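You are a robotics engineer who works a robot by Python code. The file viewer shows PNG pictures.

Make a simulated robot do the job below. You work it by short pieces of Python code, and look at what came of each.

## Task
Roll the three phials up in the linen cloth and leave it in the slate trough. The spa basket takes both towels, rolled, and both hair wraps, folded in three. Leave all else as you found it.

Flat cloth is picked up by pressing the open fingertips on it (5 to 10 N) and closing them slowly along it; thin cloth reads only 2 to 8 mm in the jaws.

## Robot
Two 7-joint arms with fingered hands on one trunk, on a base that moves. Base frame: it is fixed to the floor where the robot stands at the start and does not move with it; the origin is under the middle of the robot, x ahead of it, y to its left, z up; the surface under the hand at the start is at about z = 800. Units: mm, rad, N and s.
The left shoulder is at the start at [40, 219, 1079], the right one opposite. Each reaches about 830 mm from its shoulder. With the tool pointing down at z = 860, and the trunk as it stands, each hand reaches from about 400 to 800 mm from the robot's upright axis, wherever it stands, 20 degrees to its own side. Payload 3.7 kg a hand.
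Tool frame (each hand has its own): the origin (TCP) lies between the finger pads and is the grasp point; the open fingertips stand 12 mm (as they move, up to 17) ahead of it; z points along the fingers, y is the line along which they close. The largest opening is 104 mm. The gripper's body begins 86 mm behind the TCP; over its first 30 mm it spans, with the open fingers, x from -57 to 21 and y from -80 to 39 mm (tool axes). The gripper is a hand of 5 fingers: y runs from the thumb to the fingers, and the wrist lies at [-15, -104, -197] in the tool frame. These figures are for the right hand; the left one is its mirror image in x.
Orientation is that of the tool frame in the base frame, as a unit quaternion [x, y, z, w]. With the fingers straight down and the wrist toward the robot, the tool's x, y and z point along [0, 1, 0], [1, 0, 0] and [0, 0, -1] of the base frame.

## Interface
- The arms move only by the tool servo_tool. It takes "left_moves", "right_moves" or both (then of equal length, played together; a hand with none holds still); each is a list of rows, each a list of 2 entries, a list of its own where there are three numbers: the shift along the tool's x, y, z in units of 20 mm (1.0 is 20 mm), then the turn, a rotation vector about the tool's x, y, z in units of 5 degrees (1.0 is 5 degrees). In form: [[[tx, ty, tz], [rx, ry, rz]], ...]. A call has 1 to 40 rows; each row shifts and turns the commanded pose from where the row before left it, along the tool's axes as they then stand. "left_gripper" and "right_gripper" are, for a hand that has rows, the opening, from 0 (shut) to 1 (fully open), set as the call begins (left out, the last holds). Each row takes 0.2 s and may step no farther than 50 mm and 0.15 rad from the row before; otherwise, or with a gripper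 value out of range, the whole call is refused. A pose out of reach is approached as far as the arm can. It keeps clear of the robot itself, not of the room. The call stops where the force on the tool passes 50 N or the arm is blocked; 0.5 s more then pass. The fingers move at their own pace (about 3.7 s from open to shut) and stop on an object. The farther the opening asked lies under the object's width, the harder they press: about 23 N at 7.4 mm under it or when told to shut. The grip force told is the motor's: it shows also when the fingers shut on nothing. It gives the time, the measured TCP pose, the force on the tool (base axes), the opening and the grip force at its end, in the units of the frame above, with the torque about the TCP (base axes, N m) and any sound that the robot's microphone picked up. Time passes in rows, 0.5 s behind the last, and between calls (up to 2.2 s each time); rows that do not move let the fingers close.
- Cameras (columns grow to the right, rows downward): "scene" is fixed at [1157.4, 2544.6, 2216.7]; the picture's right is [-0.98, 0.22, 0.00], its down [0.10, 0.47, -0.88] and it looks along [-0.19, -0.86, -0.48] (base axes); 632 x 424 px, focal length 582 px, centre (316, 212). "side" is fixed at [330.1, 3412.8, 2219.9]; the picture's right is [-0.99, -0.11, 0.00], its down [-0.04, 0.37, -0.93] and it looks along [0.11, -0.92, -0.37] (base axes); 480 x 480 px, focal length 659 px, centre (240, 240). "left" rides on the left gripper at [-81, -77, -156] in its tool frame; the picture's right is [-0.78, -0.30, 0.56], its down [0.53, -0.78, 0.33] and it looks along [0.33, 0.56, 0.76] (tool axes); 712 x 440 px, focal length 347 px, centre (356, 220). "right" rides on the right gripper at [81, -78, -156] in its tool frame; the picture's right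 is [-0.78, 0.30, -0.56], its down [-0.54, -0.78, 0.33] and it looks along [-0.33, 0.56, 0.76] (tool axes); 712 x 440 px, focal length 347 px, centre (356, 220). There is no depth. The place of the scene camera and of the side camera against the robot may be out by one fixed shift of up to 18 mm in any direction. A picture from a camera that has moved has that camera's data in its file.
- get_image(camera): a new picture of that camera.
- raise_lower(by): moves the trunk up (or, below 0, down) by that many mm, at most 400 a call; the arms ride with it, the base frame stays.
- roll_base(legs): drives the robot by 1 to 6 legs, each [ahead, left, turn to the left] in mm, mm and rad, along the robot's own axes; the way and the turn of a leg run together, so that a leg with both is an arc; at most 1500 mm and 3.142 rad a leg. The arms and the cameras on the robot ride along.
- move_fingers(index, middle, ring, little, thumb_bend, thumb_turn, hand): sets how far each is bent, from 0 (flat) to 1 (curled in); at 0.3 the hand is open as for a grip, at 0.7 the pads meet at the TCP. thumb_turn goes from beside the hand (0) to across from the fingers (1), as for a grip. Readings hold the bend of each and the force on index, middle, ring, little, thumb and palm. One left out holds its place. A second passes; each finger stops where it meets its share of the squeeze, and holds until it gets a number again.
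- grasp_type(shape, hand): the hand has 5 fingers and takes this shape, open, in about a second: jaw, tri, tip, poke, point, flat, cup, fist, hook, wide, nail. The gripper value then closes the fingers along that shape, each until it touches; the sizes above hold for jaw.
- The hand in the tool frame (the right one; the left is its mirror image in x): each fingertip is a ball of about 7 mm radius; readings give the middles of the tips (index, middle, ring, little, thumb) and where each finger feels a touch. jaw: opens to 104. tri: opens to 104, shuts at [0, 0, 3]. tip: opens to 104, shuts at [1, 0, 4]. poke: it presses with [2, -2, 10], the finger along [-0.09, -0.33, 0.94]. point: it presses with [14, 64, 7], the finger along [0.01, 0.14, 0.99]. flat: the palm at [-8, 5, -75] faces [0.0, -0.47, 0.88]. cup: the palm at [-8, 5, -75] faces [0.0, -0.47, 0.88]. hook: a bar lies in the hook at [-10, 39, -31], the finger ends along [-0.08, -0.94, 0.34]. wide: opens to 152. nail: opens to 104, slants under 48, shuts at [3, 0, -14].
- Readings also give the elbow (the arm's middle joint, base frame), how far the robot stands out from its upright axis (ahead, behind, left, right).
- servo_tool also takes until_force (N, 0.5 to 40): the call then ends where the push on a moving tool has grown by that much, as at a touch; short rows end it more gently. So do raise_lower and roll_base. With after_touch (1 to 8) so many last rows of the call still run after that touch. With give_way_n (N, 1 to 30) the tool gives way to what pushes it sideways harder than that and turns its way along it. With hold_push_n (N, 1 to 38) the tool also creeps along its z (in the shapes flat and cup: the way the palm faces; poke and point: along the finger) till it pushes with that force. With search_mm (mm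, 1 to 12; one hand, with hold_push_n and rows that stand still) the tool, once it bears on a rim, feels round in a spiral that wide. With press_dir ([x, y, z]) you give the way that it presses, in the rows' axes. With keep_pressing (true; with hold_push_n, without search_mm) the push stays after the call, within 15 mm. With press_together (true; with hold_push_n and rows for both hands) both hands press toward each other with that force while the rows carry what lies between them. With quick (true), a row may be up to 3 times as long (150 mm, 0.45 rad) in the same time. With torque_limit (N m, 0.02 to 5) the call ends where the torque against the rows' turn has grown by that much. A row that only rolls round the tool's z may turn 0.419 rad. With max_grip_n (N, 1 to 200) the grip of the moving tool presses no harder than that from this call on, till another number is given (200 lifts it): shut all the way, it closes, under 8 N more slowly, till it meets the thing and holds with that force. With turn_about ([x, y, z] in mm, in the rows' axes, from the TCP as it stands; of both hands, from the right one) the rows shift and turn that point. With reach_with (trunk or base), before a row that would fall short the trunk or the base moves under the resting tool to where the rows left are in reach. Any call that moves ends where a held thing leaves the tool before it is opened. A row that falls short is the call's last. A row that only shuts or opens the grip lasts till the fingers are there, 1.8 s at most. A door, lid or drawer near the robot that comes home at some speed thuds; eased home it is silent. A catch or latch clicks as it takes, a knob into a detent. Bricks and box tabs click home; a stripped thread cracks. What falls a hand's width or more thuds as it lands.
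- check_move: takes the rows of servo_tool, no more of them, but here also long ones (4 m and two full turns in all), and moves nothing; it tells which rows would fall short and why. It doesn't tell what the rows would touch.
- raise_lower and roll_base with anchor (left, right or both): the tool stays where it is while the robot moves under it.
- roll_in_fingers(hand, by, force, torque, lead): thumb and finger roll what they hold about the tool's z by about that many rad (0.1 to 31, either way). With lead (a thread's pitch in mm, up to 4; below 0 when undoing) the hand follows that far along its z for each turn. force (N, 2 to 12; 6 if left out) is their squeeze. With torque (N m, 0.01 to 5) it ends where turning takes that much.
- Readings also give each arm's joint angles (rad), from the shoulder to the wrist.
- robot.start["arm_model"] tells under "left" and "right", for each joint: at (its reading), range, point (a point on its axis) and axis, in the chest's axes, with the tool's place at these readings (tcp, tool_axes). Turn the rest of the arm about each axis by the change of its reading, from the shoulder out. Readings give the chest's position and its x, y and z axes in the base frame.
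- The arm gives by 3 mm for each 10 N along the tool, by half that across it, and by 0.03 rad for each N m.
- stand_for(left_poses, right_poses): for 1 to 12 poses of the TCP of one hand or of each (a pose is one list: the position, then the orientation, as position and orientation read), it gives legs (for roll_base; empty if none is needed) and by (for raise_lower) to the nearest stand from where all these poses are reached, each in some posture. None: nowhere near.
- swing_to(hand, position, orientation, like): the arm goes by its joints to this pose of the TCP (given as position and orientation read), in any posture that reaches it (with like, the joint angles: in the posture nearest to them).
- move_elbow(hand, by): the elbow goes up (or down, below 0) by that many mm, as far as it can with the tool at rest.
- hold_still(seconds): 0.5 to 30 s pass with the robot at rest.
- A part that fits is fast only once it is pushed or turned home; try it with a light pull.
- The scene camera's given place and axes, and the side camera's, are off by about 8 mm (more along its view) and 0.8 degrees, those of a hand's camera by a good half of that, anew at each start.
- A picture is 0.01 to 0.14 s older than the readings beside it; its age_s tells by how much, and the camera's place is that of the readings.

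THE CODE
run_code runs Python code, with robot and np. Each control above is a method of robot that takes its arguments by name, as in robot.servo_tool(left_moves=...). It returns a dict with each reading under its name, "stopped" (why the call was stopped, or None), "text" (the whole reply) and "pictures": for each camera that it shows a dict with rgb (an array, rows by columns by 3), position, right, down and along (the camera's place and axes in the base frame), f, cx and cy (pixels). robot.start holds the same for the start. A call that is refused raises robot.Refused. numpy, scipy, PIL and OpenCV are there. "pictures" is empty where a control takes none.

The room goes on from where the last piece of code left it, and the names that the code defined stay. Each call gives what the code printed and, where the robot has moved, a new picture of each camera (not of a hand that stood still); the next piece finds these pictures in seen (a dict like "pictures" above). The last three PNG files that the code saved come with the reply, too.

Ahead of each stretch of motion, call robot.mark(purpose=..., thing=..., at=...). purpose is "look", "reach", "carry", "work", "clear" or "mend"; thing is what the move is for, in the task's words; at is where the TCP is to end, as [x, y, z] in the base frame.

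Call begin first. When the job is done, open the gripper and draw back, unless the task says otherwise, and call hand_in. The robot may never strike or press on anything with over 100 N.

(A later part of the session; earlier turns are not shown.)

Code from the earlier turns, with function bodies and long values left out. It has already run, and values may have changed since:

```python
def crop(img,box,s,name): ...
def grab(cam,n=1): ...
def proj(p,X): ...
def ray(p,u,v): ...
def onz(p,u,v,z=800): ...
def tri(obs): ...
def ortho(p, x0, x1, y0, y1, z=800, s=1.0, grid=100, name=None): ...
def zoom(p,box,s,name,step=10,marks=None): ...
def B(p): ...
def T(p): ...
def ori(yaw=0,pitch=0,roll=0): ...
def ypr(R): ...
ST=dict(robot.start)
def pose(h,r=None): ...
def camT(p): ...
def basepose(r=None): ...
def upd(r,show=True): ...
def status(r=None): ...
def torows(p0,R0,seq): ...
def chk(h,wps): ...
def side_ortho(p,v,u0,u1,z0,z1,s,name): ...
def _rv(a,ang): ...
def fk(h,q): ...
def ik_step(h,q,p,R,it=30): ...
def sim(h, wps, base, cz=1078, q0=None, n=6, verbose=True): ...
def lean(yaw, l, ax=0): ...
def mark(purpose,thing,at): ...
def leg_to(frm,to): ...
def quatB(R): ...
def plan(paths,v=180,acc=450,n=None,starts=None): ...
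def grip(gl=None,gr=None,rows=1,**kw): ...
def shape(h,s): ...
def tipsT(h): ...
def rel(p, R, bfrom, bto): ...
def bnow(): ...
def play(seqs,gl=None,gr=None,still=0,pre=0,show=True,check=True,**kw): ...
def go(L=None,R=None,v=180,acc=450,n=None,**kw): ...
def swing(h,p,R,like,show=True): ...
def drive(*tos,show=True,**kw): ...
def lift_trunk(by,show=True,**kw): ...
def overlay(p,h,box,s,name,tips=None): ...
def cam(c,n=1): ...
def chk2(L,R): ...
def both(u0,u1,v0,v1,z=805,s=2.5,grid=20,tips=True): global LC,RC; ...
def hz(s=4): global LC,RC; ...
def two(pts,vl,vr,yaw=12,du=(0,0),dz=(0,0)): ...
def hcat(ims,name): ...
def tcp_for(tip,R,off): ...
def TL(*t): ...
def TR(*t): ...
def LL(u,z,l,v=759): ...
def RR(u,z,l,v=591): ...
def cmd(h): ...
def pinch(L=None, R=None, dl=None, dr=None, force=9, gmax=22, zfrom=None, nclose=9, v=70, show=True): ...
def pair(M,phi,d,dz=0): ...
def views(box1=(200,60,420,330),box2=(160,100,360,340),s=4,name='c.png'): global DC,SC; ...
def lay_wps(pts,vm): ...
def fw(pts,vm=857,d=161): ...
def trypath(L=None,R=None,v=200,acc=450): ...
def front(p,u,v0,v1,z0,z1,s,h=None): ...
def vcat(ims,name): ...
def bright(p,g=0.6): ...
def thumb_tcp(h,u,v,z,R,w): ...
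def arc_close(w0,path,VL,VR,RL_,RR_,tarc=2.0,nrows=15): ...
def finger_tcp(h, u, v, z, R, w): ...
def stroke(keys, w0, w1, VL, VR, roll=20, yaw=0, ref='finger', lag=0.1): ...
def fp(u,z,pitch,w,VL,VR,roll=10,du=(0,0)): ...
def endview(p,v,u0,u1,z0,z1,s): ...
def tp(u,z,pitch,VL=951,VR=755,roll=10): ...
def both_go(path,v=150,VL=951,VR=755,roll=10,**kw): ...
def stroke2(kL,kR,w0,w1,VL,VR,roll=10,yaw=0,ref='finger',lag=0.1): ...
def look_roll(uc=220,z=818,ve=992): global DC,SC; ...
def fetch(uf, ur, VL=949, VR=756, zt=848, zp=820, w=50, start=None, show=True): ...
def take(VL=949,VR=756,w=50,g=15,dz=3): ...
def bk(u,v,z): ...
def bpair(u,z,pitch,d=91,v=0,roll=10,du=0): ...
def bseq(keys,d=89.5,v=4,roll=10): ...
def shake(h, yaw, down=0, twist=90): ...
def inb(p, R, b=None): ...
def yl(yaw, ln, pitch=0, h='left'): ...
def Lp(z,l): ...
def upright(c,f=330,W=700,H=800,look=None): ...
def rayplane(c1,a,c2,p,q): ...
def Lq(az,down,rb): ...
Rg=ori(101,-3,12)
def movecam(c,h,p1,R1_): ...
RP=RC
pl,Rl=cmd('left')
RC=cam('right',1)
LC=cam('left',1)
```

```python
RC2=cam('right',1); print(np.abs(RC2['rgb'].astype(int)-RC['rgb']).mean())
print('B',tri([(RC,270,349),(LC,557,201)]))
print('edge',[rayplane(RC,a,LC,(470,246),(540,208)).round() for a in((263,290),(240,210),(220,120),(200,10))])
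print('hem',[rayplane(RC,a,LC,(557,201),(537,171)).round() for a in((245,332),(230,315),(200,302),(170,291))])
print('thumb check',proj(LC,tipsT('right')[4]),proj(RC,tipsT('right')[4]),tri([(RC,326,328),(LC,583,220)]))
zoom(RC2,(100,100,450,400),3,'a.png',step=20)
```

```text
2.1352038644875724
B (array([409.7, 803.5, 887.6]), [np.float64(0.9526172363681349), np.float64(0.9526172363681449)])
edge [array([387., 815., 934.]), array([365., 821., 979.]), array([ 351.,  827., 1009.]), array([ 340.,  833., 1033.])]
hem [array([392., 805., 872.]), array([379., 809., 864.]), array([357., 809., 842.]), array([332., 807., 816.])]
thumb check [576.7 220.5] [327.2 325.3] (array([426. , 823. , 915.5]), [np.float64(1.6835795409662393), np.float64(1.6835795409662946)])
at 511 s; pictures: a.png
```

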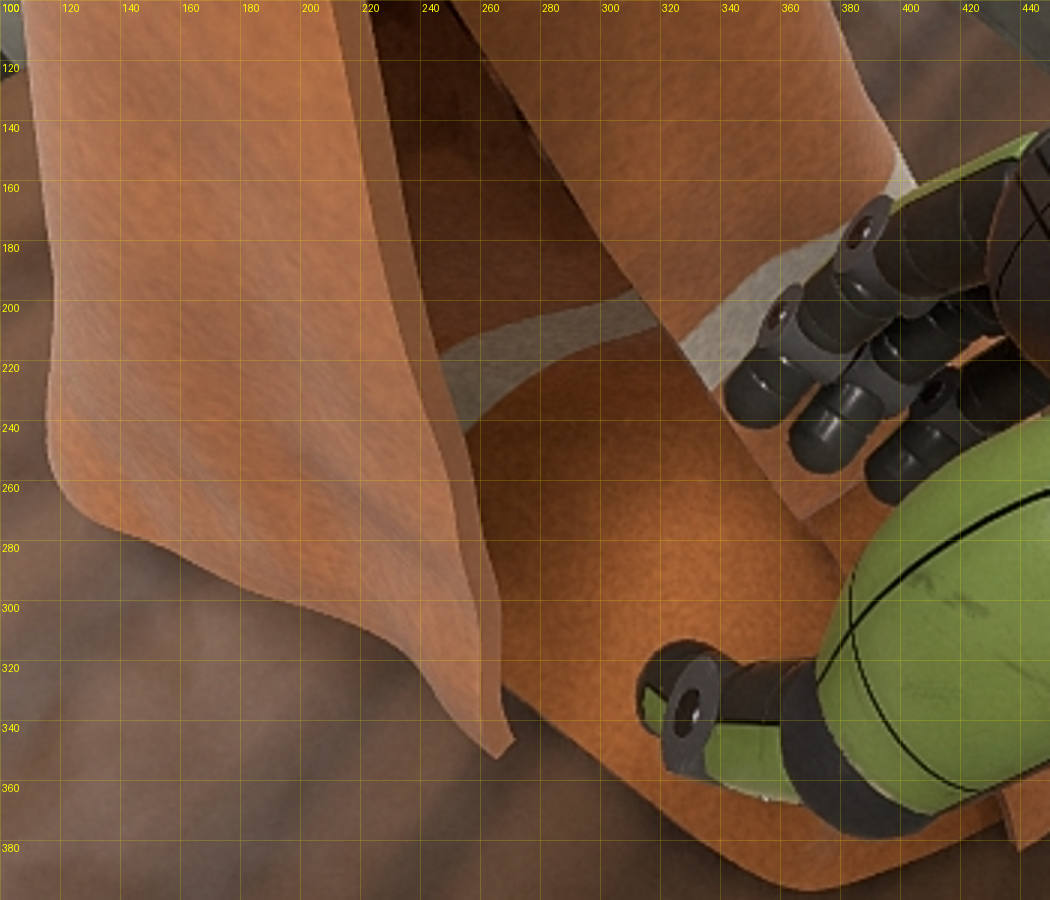

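```python
Rg=ori(92,-4,15)
mark('reach','orange towel',(372,808,904))
go(R=[((423,818,918),ori(96,-3,13)),((402,808,910),Rg),((372,808,904),Rg)],v=80,acc=250,show=False)
RC=cam('right',1); zoom(RC,(200,150,450,400),3,'a.png',step=20)
print(status())
```

```text
t=513.2 stopped: None | base u,v,deg -75 870 0.1 chest z 1168
  L [ 314.8  863.3 1079.7] ypr [-174.7  -40.9   55. ] F [ 0.4 -0.5 -1. ] w 0.0 gf 22.7 ff [0.0, 0.1, 0.1, 0.1, 0.0, 0.0] elb [ 216. 1274. 1130.]
  R [371.4 807.5 904.1] ypr [92.3 -3.9 15.4] F [-0.4 -0.   0.6] w 42.6 gf 0.1 ff [0.0, 0.1, 0.0, 0.0, 0.0, 0.1] elb [ 220.  539. 1021.]
   > right joints allow a turn about the tool's z of: [1.571, -1.222]
None
at 514 s; pictures: scene, right, side, a.png
```

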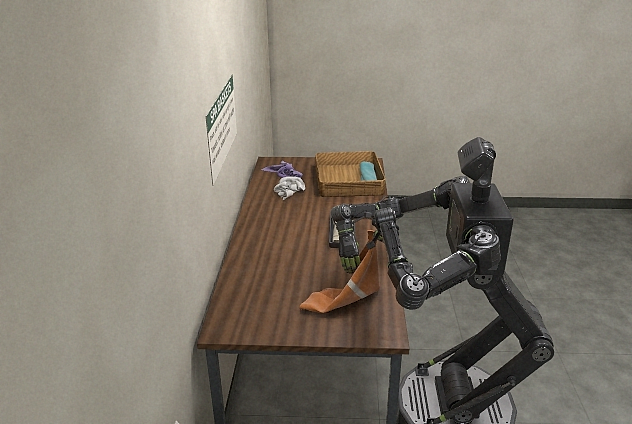

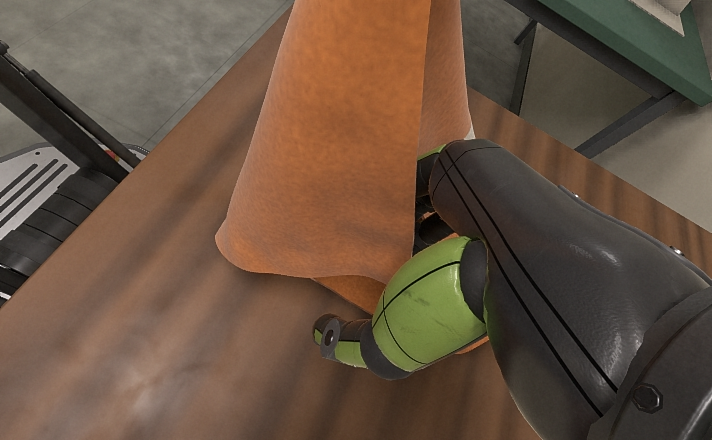

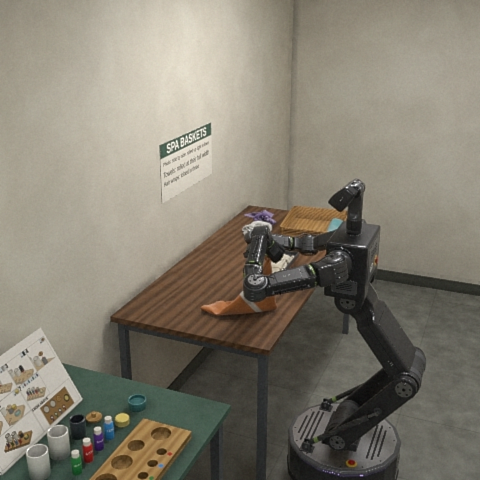

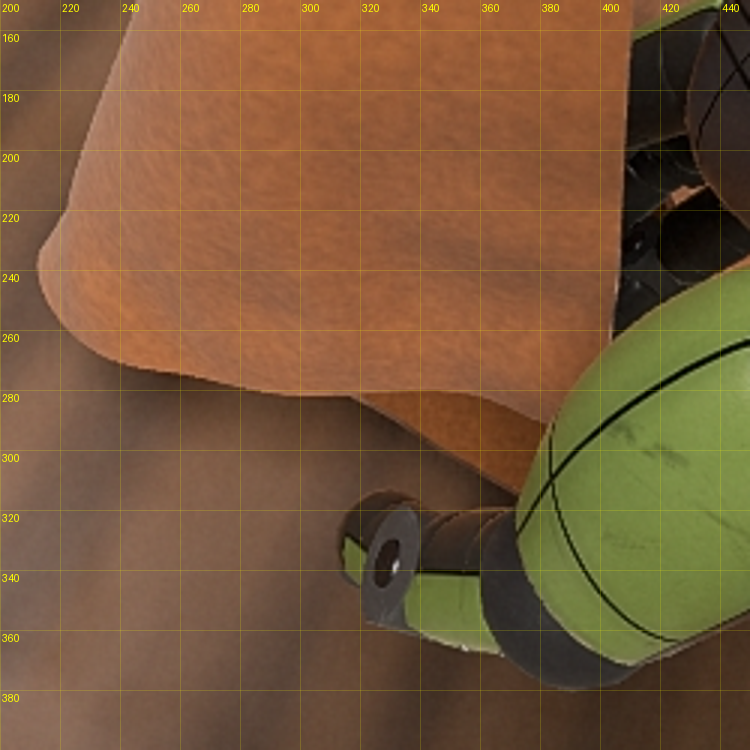

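```python
RC=cam('right',1); LC=cam('left',1)
p,R=pose('right'); print(proj(RC,p),proj(RC,p+R@[0,0,4]),[proj(RC,t).round() for t in tipsT('right')])
for a in((380,290),(350,280),(300,281),(404,255),(408,180)):
    out=[]
    for y in(-6,0,6,12):
        d=R.T@ray(RC,*a); o=R.T@(RC['position']-p); X=o+d*(y-o[1])/d[1]; out.append((X[[0,2]]).round())
    print(a,out)
zoom(LC,(420,100,680,330),3.6,'b.png',step=20); print([proj(LC,t).round() for t in tipsT('right')])
```

```text
[346.3 274. ] [342.5 275.5] [array([350., 228.]), array([371., 244.]), array([396., 256.]), array([427., 260.]), array([326., 324.])]
(380, 290) [array([-13., -16.]), array([-20.,  -5.]), array([-28.,   7.]), array([-35.,  18.])]
(350, 280) [array([ 1., -8.]), array([-5.,  4.]), array([-11.,  16.]), array([-17.,  28.])]
(300, 281) [array([14., 26.]), array([ 9., 41.]), array([ 4., 56.]), array([-1., 71.])]
(404, 255) [array([  4., -53.]), array([ -2., -45.]), array([ -8., -37.]), array([-14., -28.])]
(408, 180) [array([ 33., -88.]), array([ 30., -82.]), array([ 27., -76.]), array([ 23., -71.])]
[array([519., 162.]), array([539., 167.]), array([562., 175.]), array([583., 188.]), array([499., 208.])]
at 514 s; pictures: b.png
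```

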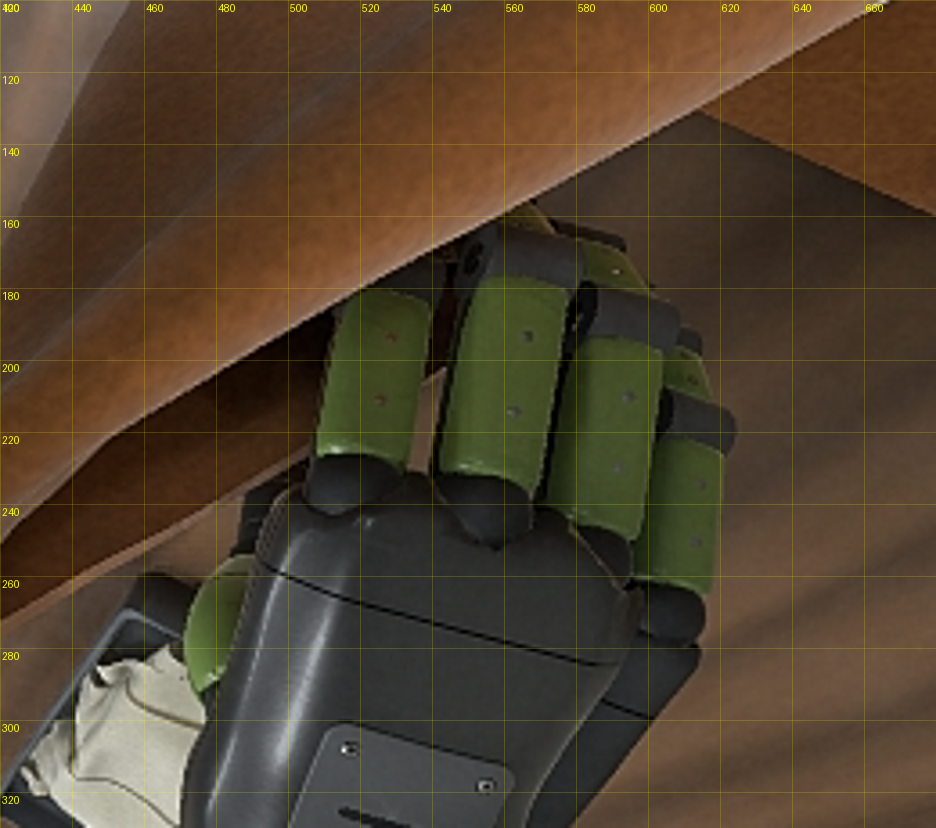

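```python
p,R=cmd('right')
play({'right':[(p+R@np.array([5,2,-9])*s,R) for s in(.4,.8,1)]},gr=0,still=6,max_grip_n=22)
print(ST['right_fingertips'])
RC=cam('right',1); zoom(RC,(200,150,450,400),3,'a.png',step=0)
```

```text
t=516.6 stopped: None | base u,v,deg -75 870 0.1 chest z 1168
  L [ 314.8  863.3 1079.6] ypr [-174.8  -40.9   55.1] F [ 0.5 -0.6 -1.2] w 0.0 gf 22.9 ff [0.1, 0.0, 0.1, 0.0, 0.0, 0.1] elb [ 216. 1274. 1130.]
  R [368.9 809.9 913.7] ypr [92.4 -3.9 15.4] F [-0.  -0.2  0.5] w 0.0 gf 21.4 ff [0.0, 0.1, 0.1, 0.0, 0.0, 0.0] elb [ 222.  539. 1024.]
   > right joints allow a turn about the tool's z of: [1.571, -1.396]
[[6.8, 4.8, 5.5], [-11.1, 2.5, 5.8], [-28.0, -0.7, 1.3], [-43.1, 1.7, -11.8], [-0.5, -9.2, 4.7]]
at 517 s; pictures: scene, right, side, a.png
```

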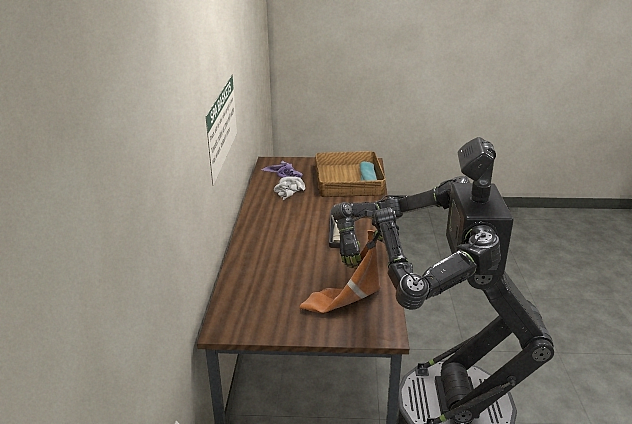

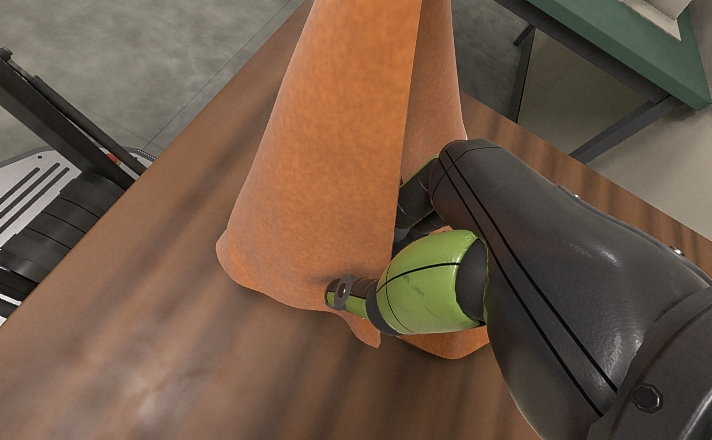

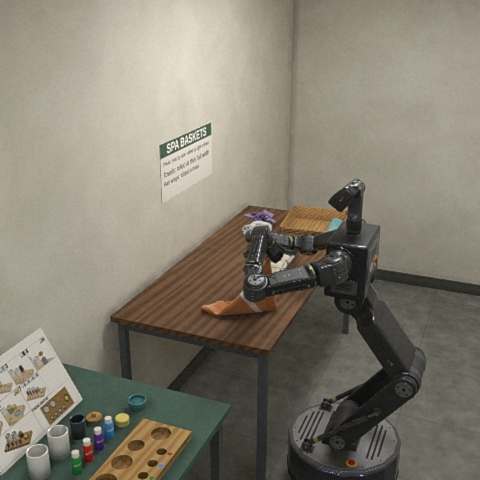

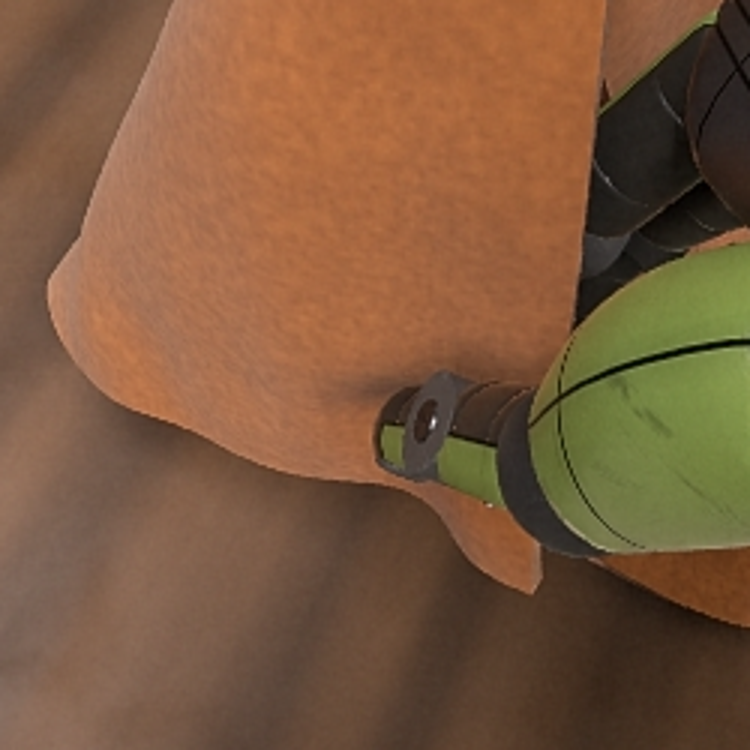

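```python
wl=[((334,913,1108),Lq(-32,38,22)),((355,962,1128),lean(-90,42,0))]
wr=[((372,784,992),ori(62,4,8)),((355,778,1124),ori(25,15,0))]
sq=plan({'left':wl,'right':wr},130,250,None,starts={h:cmd(h) for h in('left','right')})
print([int(np.linalg.norm(a[0]-b[0])) for a,b in zip(sq['left'],sq['right'])])
def campos(h,p,R): return p+R@np.array([81 if h=='right' else -81,-78,-156])
print([int(np.linalg.norm(a[0]-campos('right',*b))) for a,b in zip(sq['left'],sq['right'])])
print(trypath(L=wl,R=wr,v=130,acc=250)[:500])
mark('work','orange towel',(355,870,1126))
go(L=wl,R=wr,v=130,acc=250,still=1)
print(ST['left_fingertips'],ST['right_fingertips'])
views(box1=(270,180,430,340),box2=(180,200,330,350),s=4.5)
```

```text
[182, 182, 182, 182, 181, 181, 180, 180, 179, 178, 177, 176, 175, 174, 173, 173, 173, 174, 176, 178, 181, 183, 184]
[124, 128, 136, 145, 153, 161, 168, 175, 182, 188, 193, 198, 202, 207, 212, 217, 222, 227, 232, 237, 242, 245, 246]
N=23 every row is in reach
t=521.9 stopped: None | base u,v,deg -75 870 0.1 chest z 1168
  L [ 353.5  960.7 1129.3] ypr [-90.5   0.3  42.8] F [-0.3 -5.9 -0.2] w 0.0 gf 21.6 ff [0.0, 0.1, 0.1, 0.0, 0.1, 0.0] elb [ 164. 1333. 1180.]
  R [ 356.6  780.1 1124.5] ypr [25.1 14.6  0.1] F [ 0.4  5.2 -0.3] w 0.0 gf 22.3 ff [0.0, 0.0, 0.0, 0.0, 0.0, 0.0] elb [ 221.  479. 1099.]
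   > left joints allow a turn about the tool's z of: [3.316, -0.698]
   > right joints allow a turn about the tool's z of: [2.618, -3.84]
[[-1.7, 11.9, 5.1], [12.0, 5.4, 4.4], [27.1, -0.2, 0.1], [43.1, 1.1, -11.0], [-0.6, -3.1, 2.1]] [[6.4, 5.0, 3.5], [-8.0, 5.4, 7.1], [-28.0, -0.7, 1.3], [-43.1, 1.7, -11.8], [-0.9, -7.3, 4.0]]
at 523 s; pictures: scene, right, left, side, c.png
```

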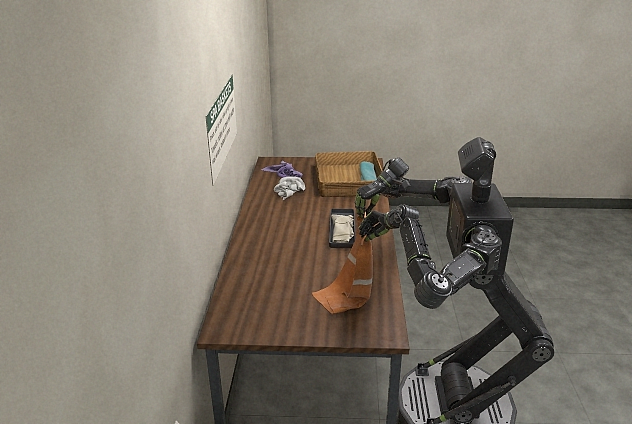

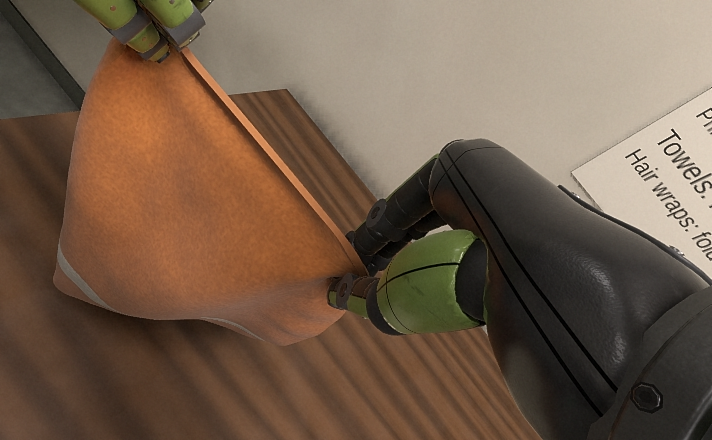

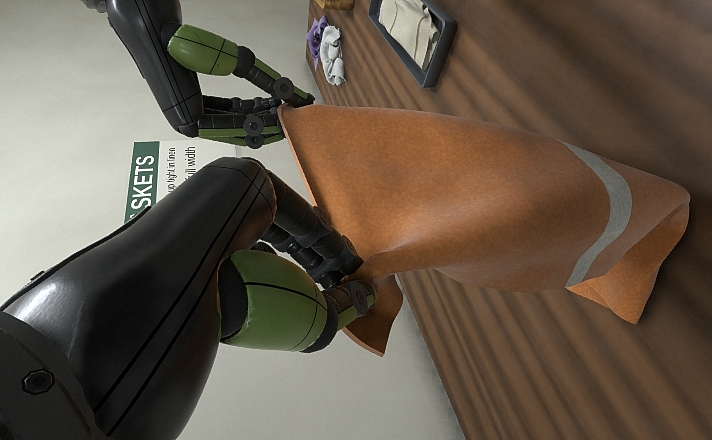

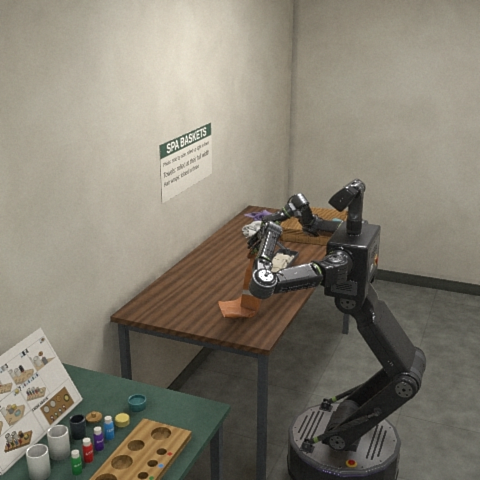

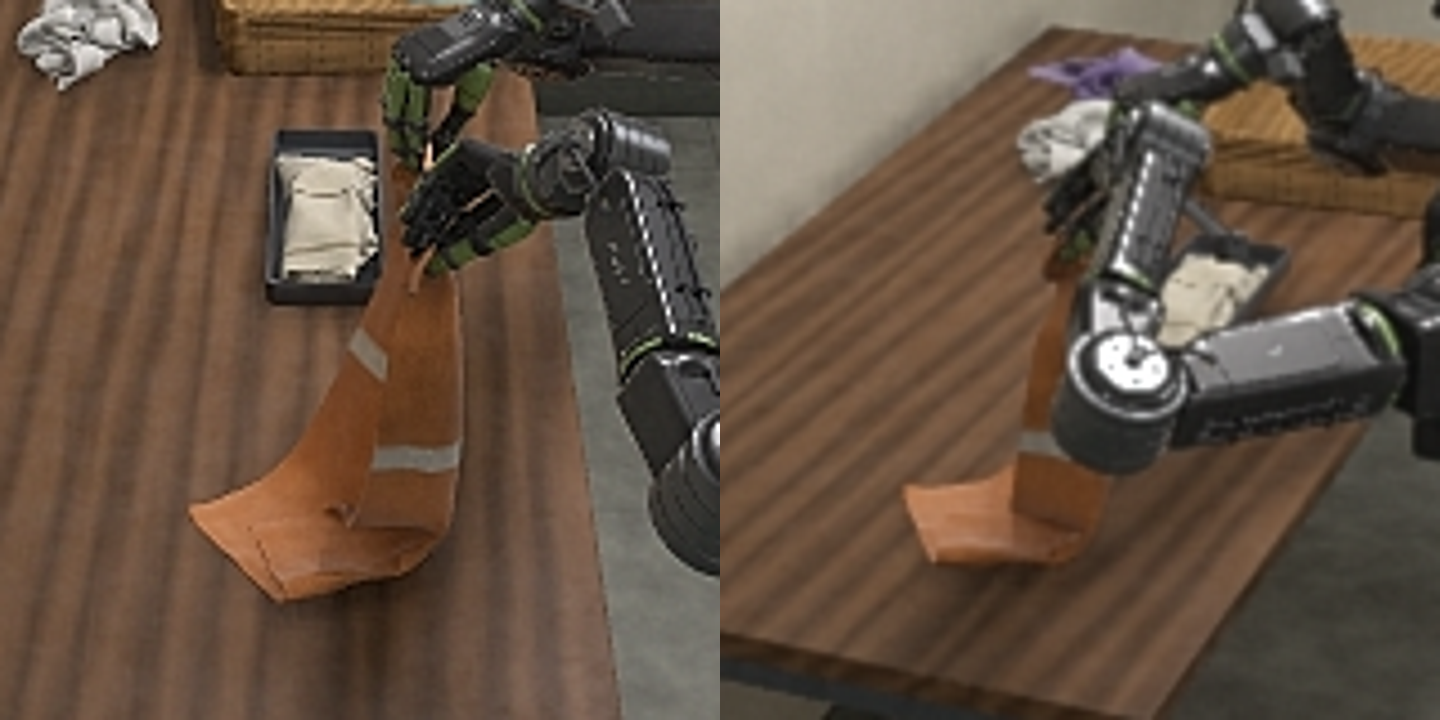

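```python
p,R=cmd('right'); go(R=[(p+[0,7,0],R)],v=40,show=False)
mark('work','orange towel',(105,870,1126))
drive((-325,862,0))
print(ST['left_fingertips'],ST['right_fingertips'])
```

```text
t=526.7 stopped: None | base u,v,deg -329 863 0.1 chest z 1168
  L [ 102.2  952.4 1129.6] ypr [-90.5   0.1  42.9] F [ 0.  -2.7 -0.3] w 0.0 gf 22.1 ff [0.0, 0.0, 0.0, 0.1, 0.0, 0.1] elb [ -86. 1324. 1180.]
  R [ 103.3  776.5 1124.6] ypr [25.  14.6 -0. ] F [-0.1  1.7  0. ] w 0.0 gf 21.9 ff [0.0, 0.1, 0.0, 0.1, 0.0, 0.0] elb [ -28.  475. 1100.]
[[-1.7, 11.9, 5.1], [12.0, 5.4, 4.4], [27.1, -0.2, 0.1], [43.1, 1.1, -11.0], [-0.6, -3.1, 2.1]] [[5.5, 4.1, 4.6], [-8.0, 5.4, 7.1], [-28.0, -0.7, 1.3], [-43.1, 1.7, -11.8], [-0.9, -7.3, 4.0]]
at 527 s; pictures: scene, right, left, side
```

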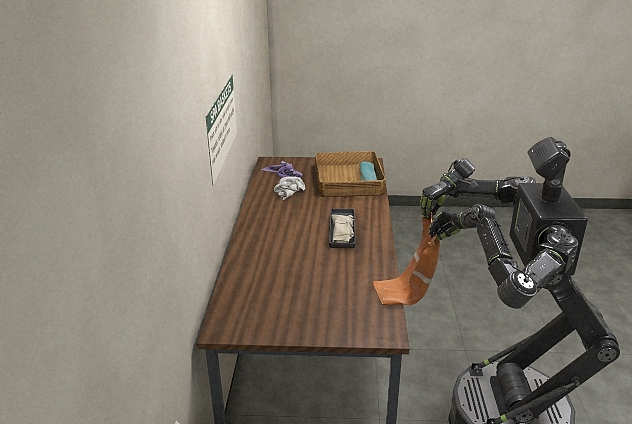

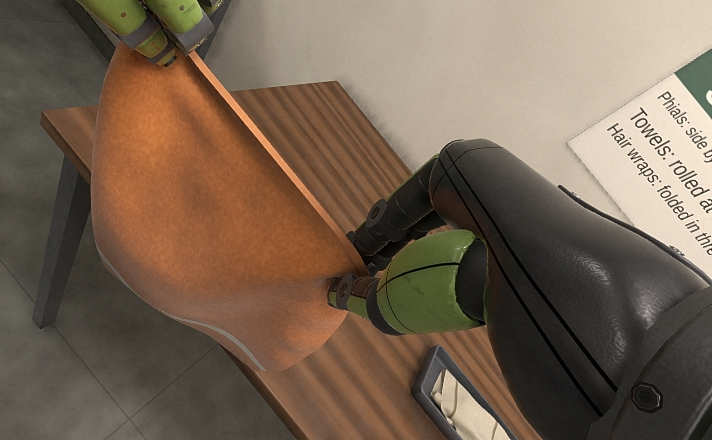

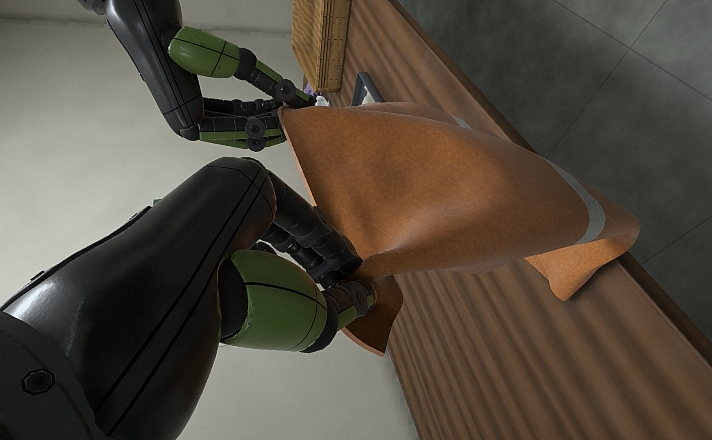

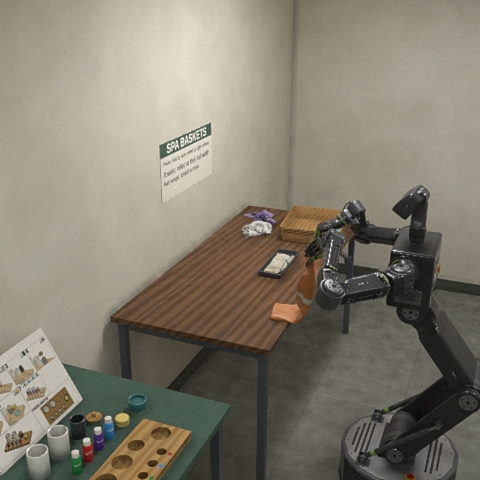

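```python
pl=cmd('left')[0]; pr=cmd('right')[0]; print(pl,pr)
def hold2(u,z,ln,pit,yr=25,vc=865,d=175,zl=3):
    return (np.array([u,vc+d/2,z+zl]),lean(-90,ln,0)),(np.array([u,vc-d/2,z]),ori(yr,pit,0))
W=[hold2(62,1085,34,6),hold2(62,965,26,0)]
print(trypath(L=[w[0] for w in W],R=[w[1] for w in W],v=130,acc=250)[:500])
mark('work','orange towel',(62,865,965))
go(L=[w[0] for w in W],R=[w[1] for w in W],v=130,acc=250,still=3)
views(box1=(360,220,500,400),box2=(250,250,380,420),s=4.5)
```

```text
[ 102.2  953.2 1129.7] [ 103.3  776.5 1124.6]
N=10 every row is in reach
t=531.0 stopped: None | base u,v,deg -329 863 0.1 chest z 1168
  L [ 65.1 951.6 966.9] ypr [-90.7  -0.   27.1] F [-0.  -1.8 -0.4] w 0.0 gf 21.9 ff [0.0, 0.0, 0.0, 0.0, 0.1, 0.0] elb [-104. 1333. 1114.]
  R [ 62.3 777.3 964.7] ypr [24.9 -0.3 -0.1] F [-0.2  0.9  0.1] w 0.0 gf 21.6 ff [0.0, 0.0, 0.0, 0.0, 0.0, 0.0] elb [ -65.  450. 1053.]
   > left joints allow a turn about the tool's z of: [4.014, -0.524]
   > right joints allow a turn about the tool's z of: [1.745, -4.014]
at 535 s; pictures: scene, right, left, side, c.png
```

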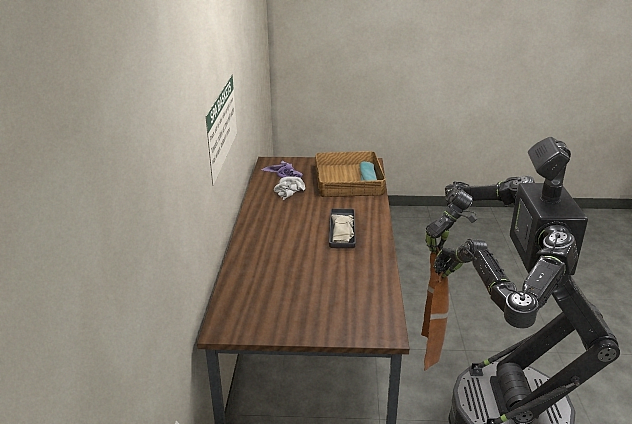

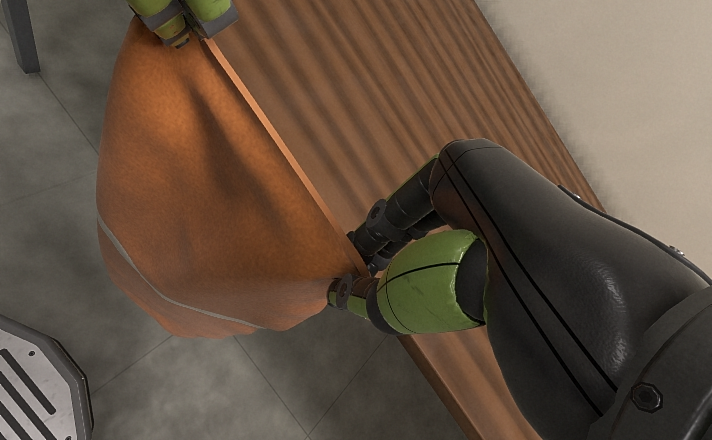

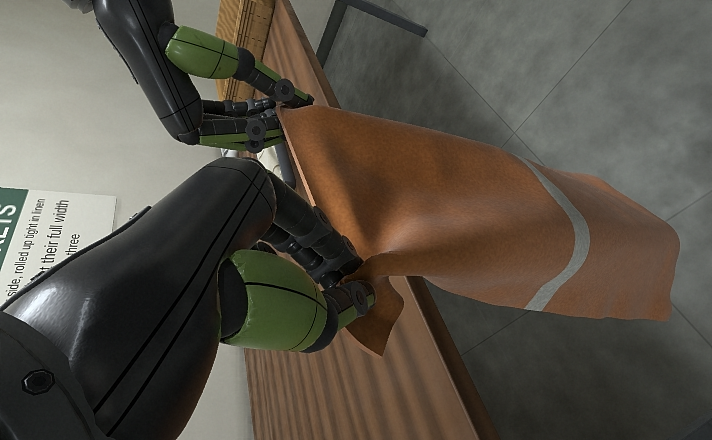

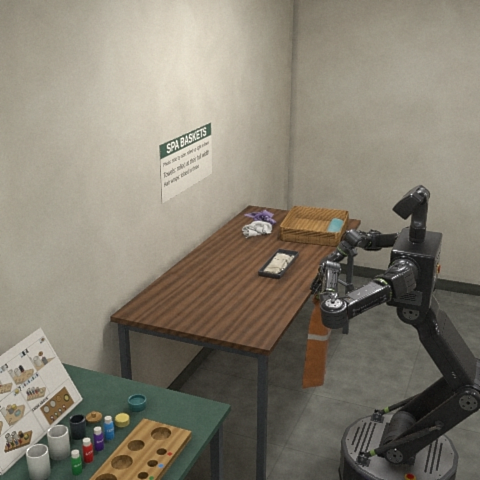

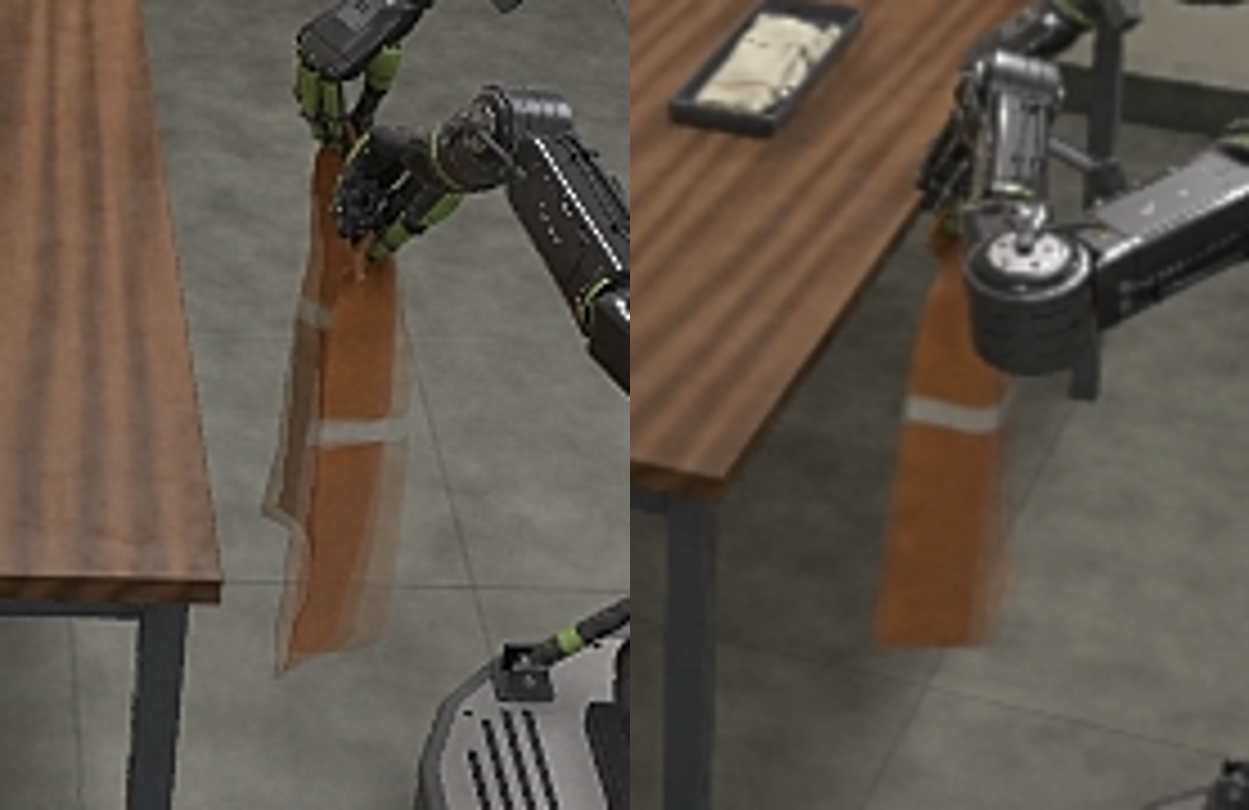

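```python
W=[hold2(190,925,24,-5,22,vc=860),hold2(312,880,22,-10,18,vc=858)]
print(trypath(L=[w[0] for w in W],R=[w[1] for w in W],v=120,acc=250)[:500])
mark('work','orange towel',(560,858,835))
go(L=[w[0] for w in W],R=[w[1] for w in W],v=120,acc=250,show=False)
drive((-135,863,0))
SC=cam('scene',3); DC=cam('side',3)
hcat([zoom(SC,(300,230,440,370),5,None,step=0),zoom(DC,(200,250,340,390),5,None,step=0)],'c.png')
both(120,560,690,1040,806,2,20)
```

```text
N=14 every row is in reach
t=545.2 stopped: None | base u,v,deg -132 858 -0.1 chest z 1168
  L [507.9 940.3 886.6] ypr [-90.9   0.3  22.6] F [ 0.2 -1.  -0.3] w 0.0 gf 21.8 ff [0.0, 0.1, 0.1, 0.0, 0.0, 0.0] elb [ 189. 1193. 1080.]
  R [505.1 767.2 877.6] ypr [ 18.  -10.3  -0.1] F [-0.7  0.   0.3] w 0.0 gf 22.6 ff [0.1, 0.1, 0.1, 0.0, 0.0, 0.1] elb [ 196.  573. 1067.]
at 547 s; pictures: scene, right, left, side, c.png, a.png, b.png
```

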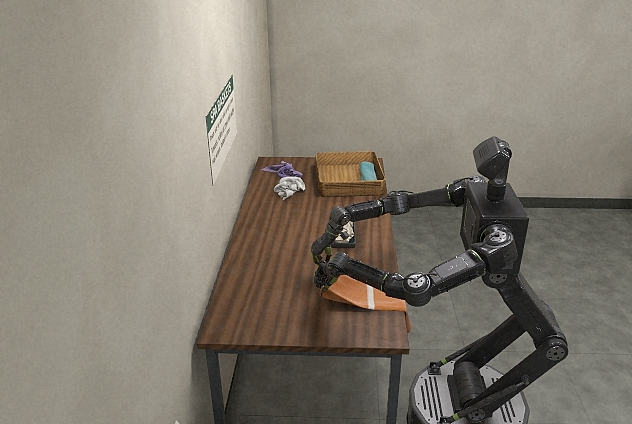

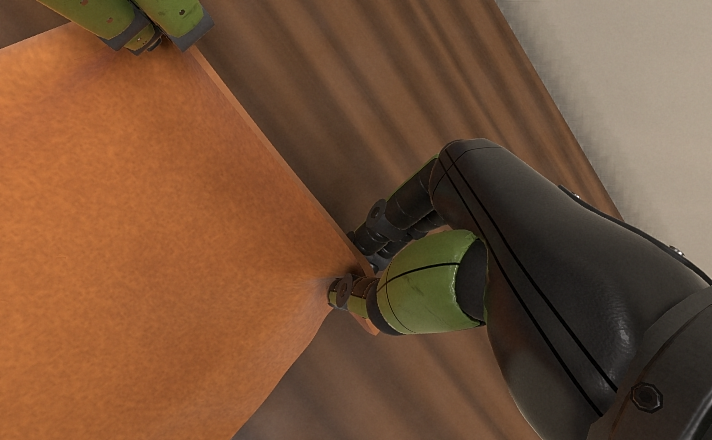

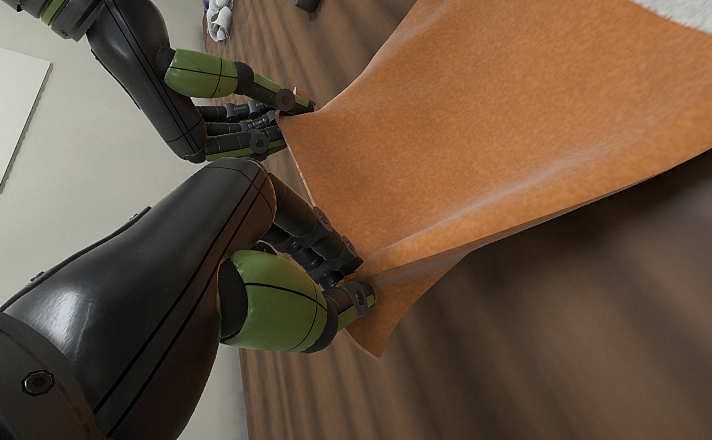

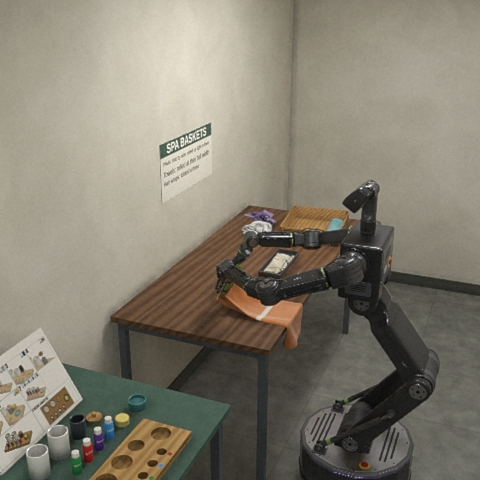

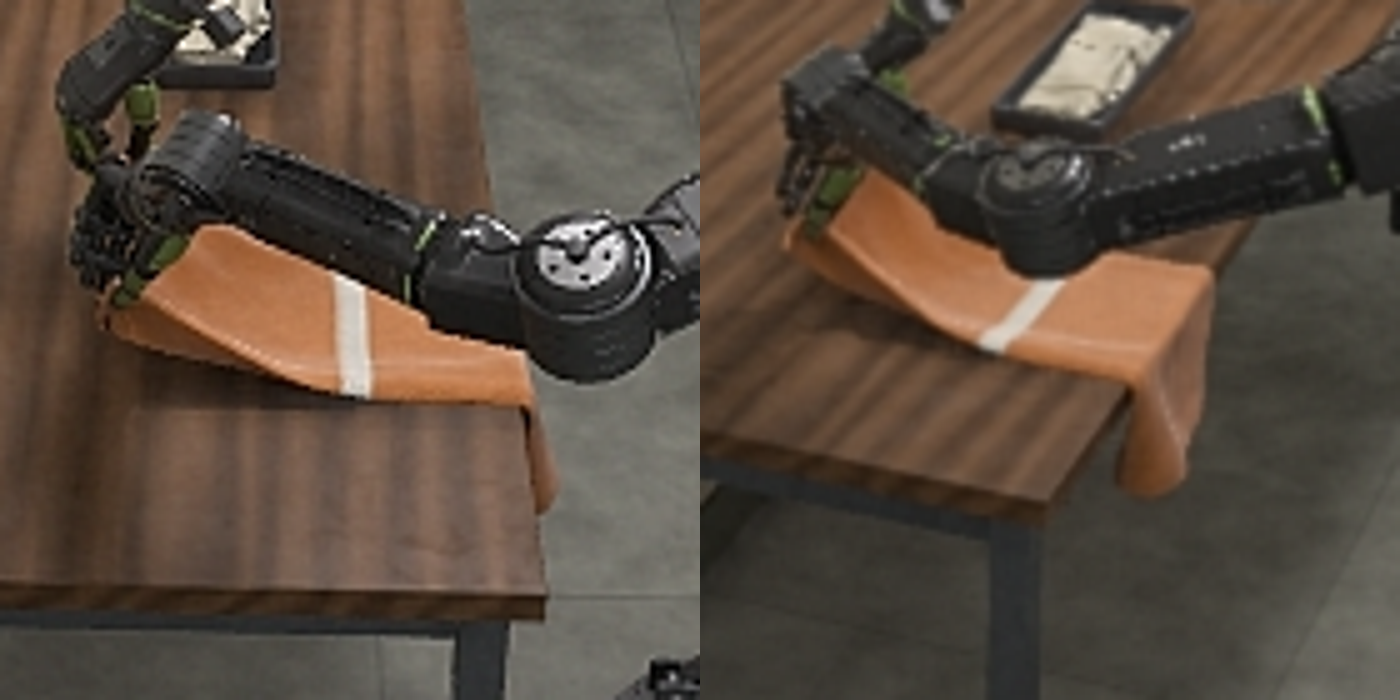

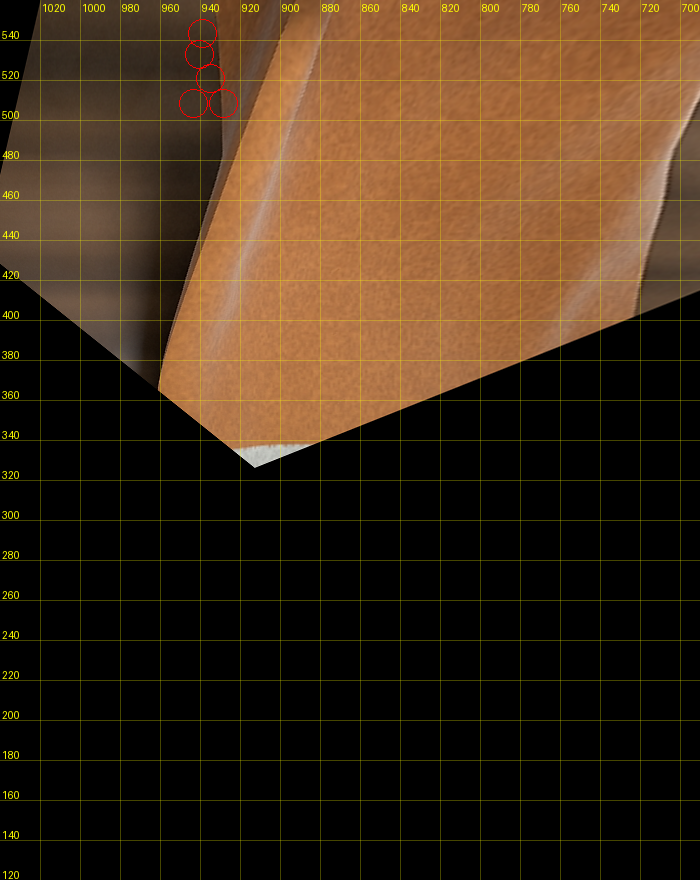

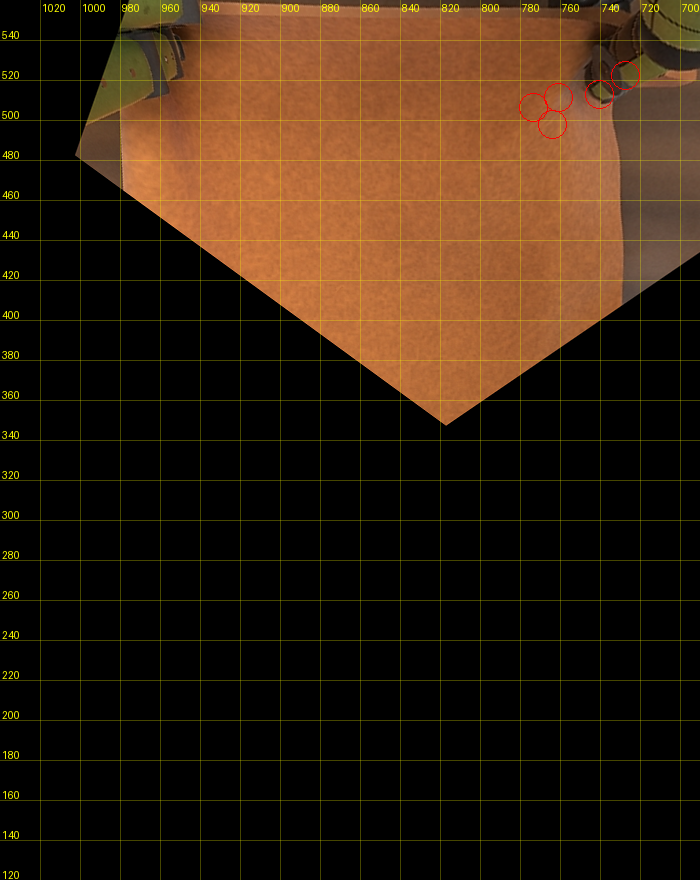

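```python
mark('mend','orange towel',(530,745,882))
drive((-110,750,0))
SC=cam('scene',3); DC=cam('side',3)
hcat([zoom(SC,(300,220,440,360),5,None,step=0),zoom(DC,(200,240,340,380),5,None,step=0)],'c.png')
```

```text
t=548.6 stopped: None | base u,v,deg -116 754 0.0 chest z 1168
  L [529.3 835.2 886.9] ypr [-90.7   0.3  22.8] F [ 0.3 -0.8 -0.2] w 0.0 gf 22.0 ff [0.0, 0.1, 0.0, 0.0, 0.0, 0.0] elb [ 209. 1087. 1080.]
  R [527.  661.8 877.6] ypr [ 18.2 -10.3  -0.1] F [-0.3  0.3  0.3] w 0.0 gf 21.8 ff [0.0, 0.0, 0.0, 0.1, 0.1, 0.1] elb [ 220.  467. 1067.]
at 549 s; pictures: scene, right, left, side, c.png
```

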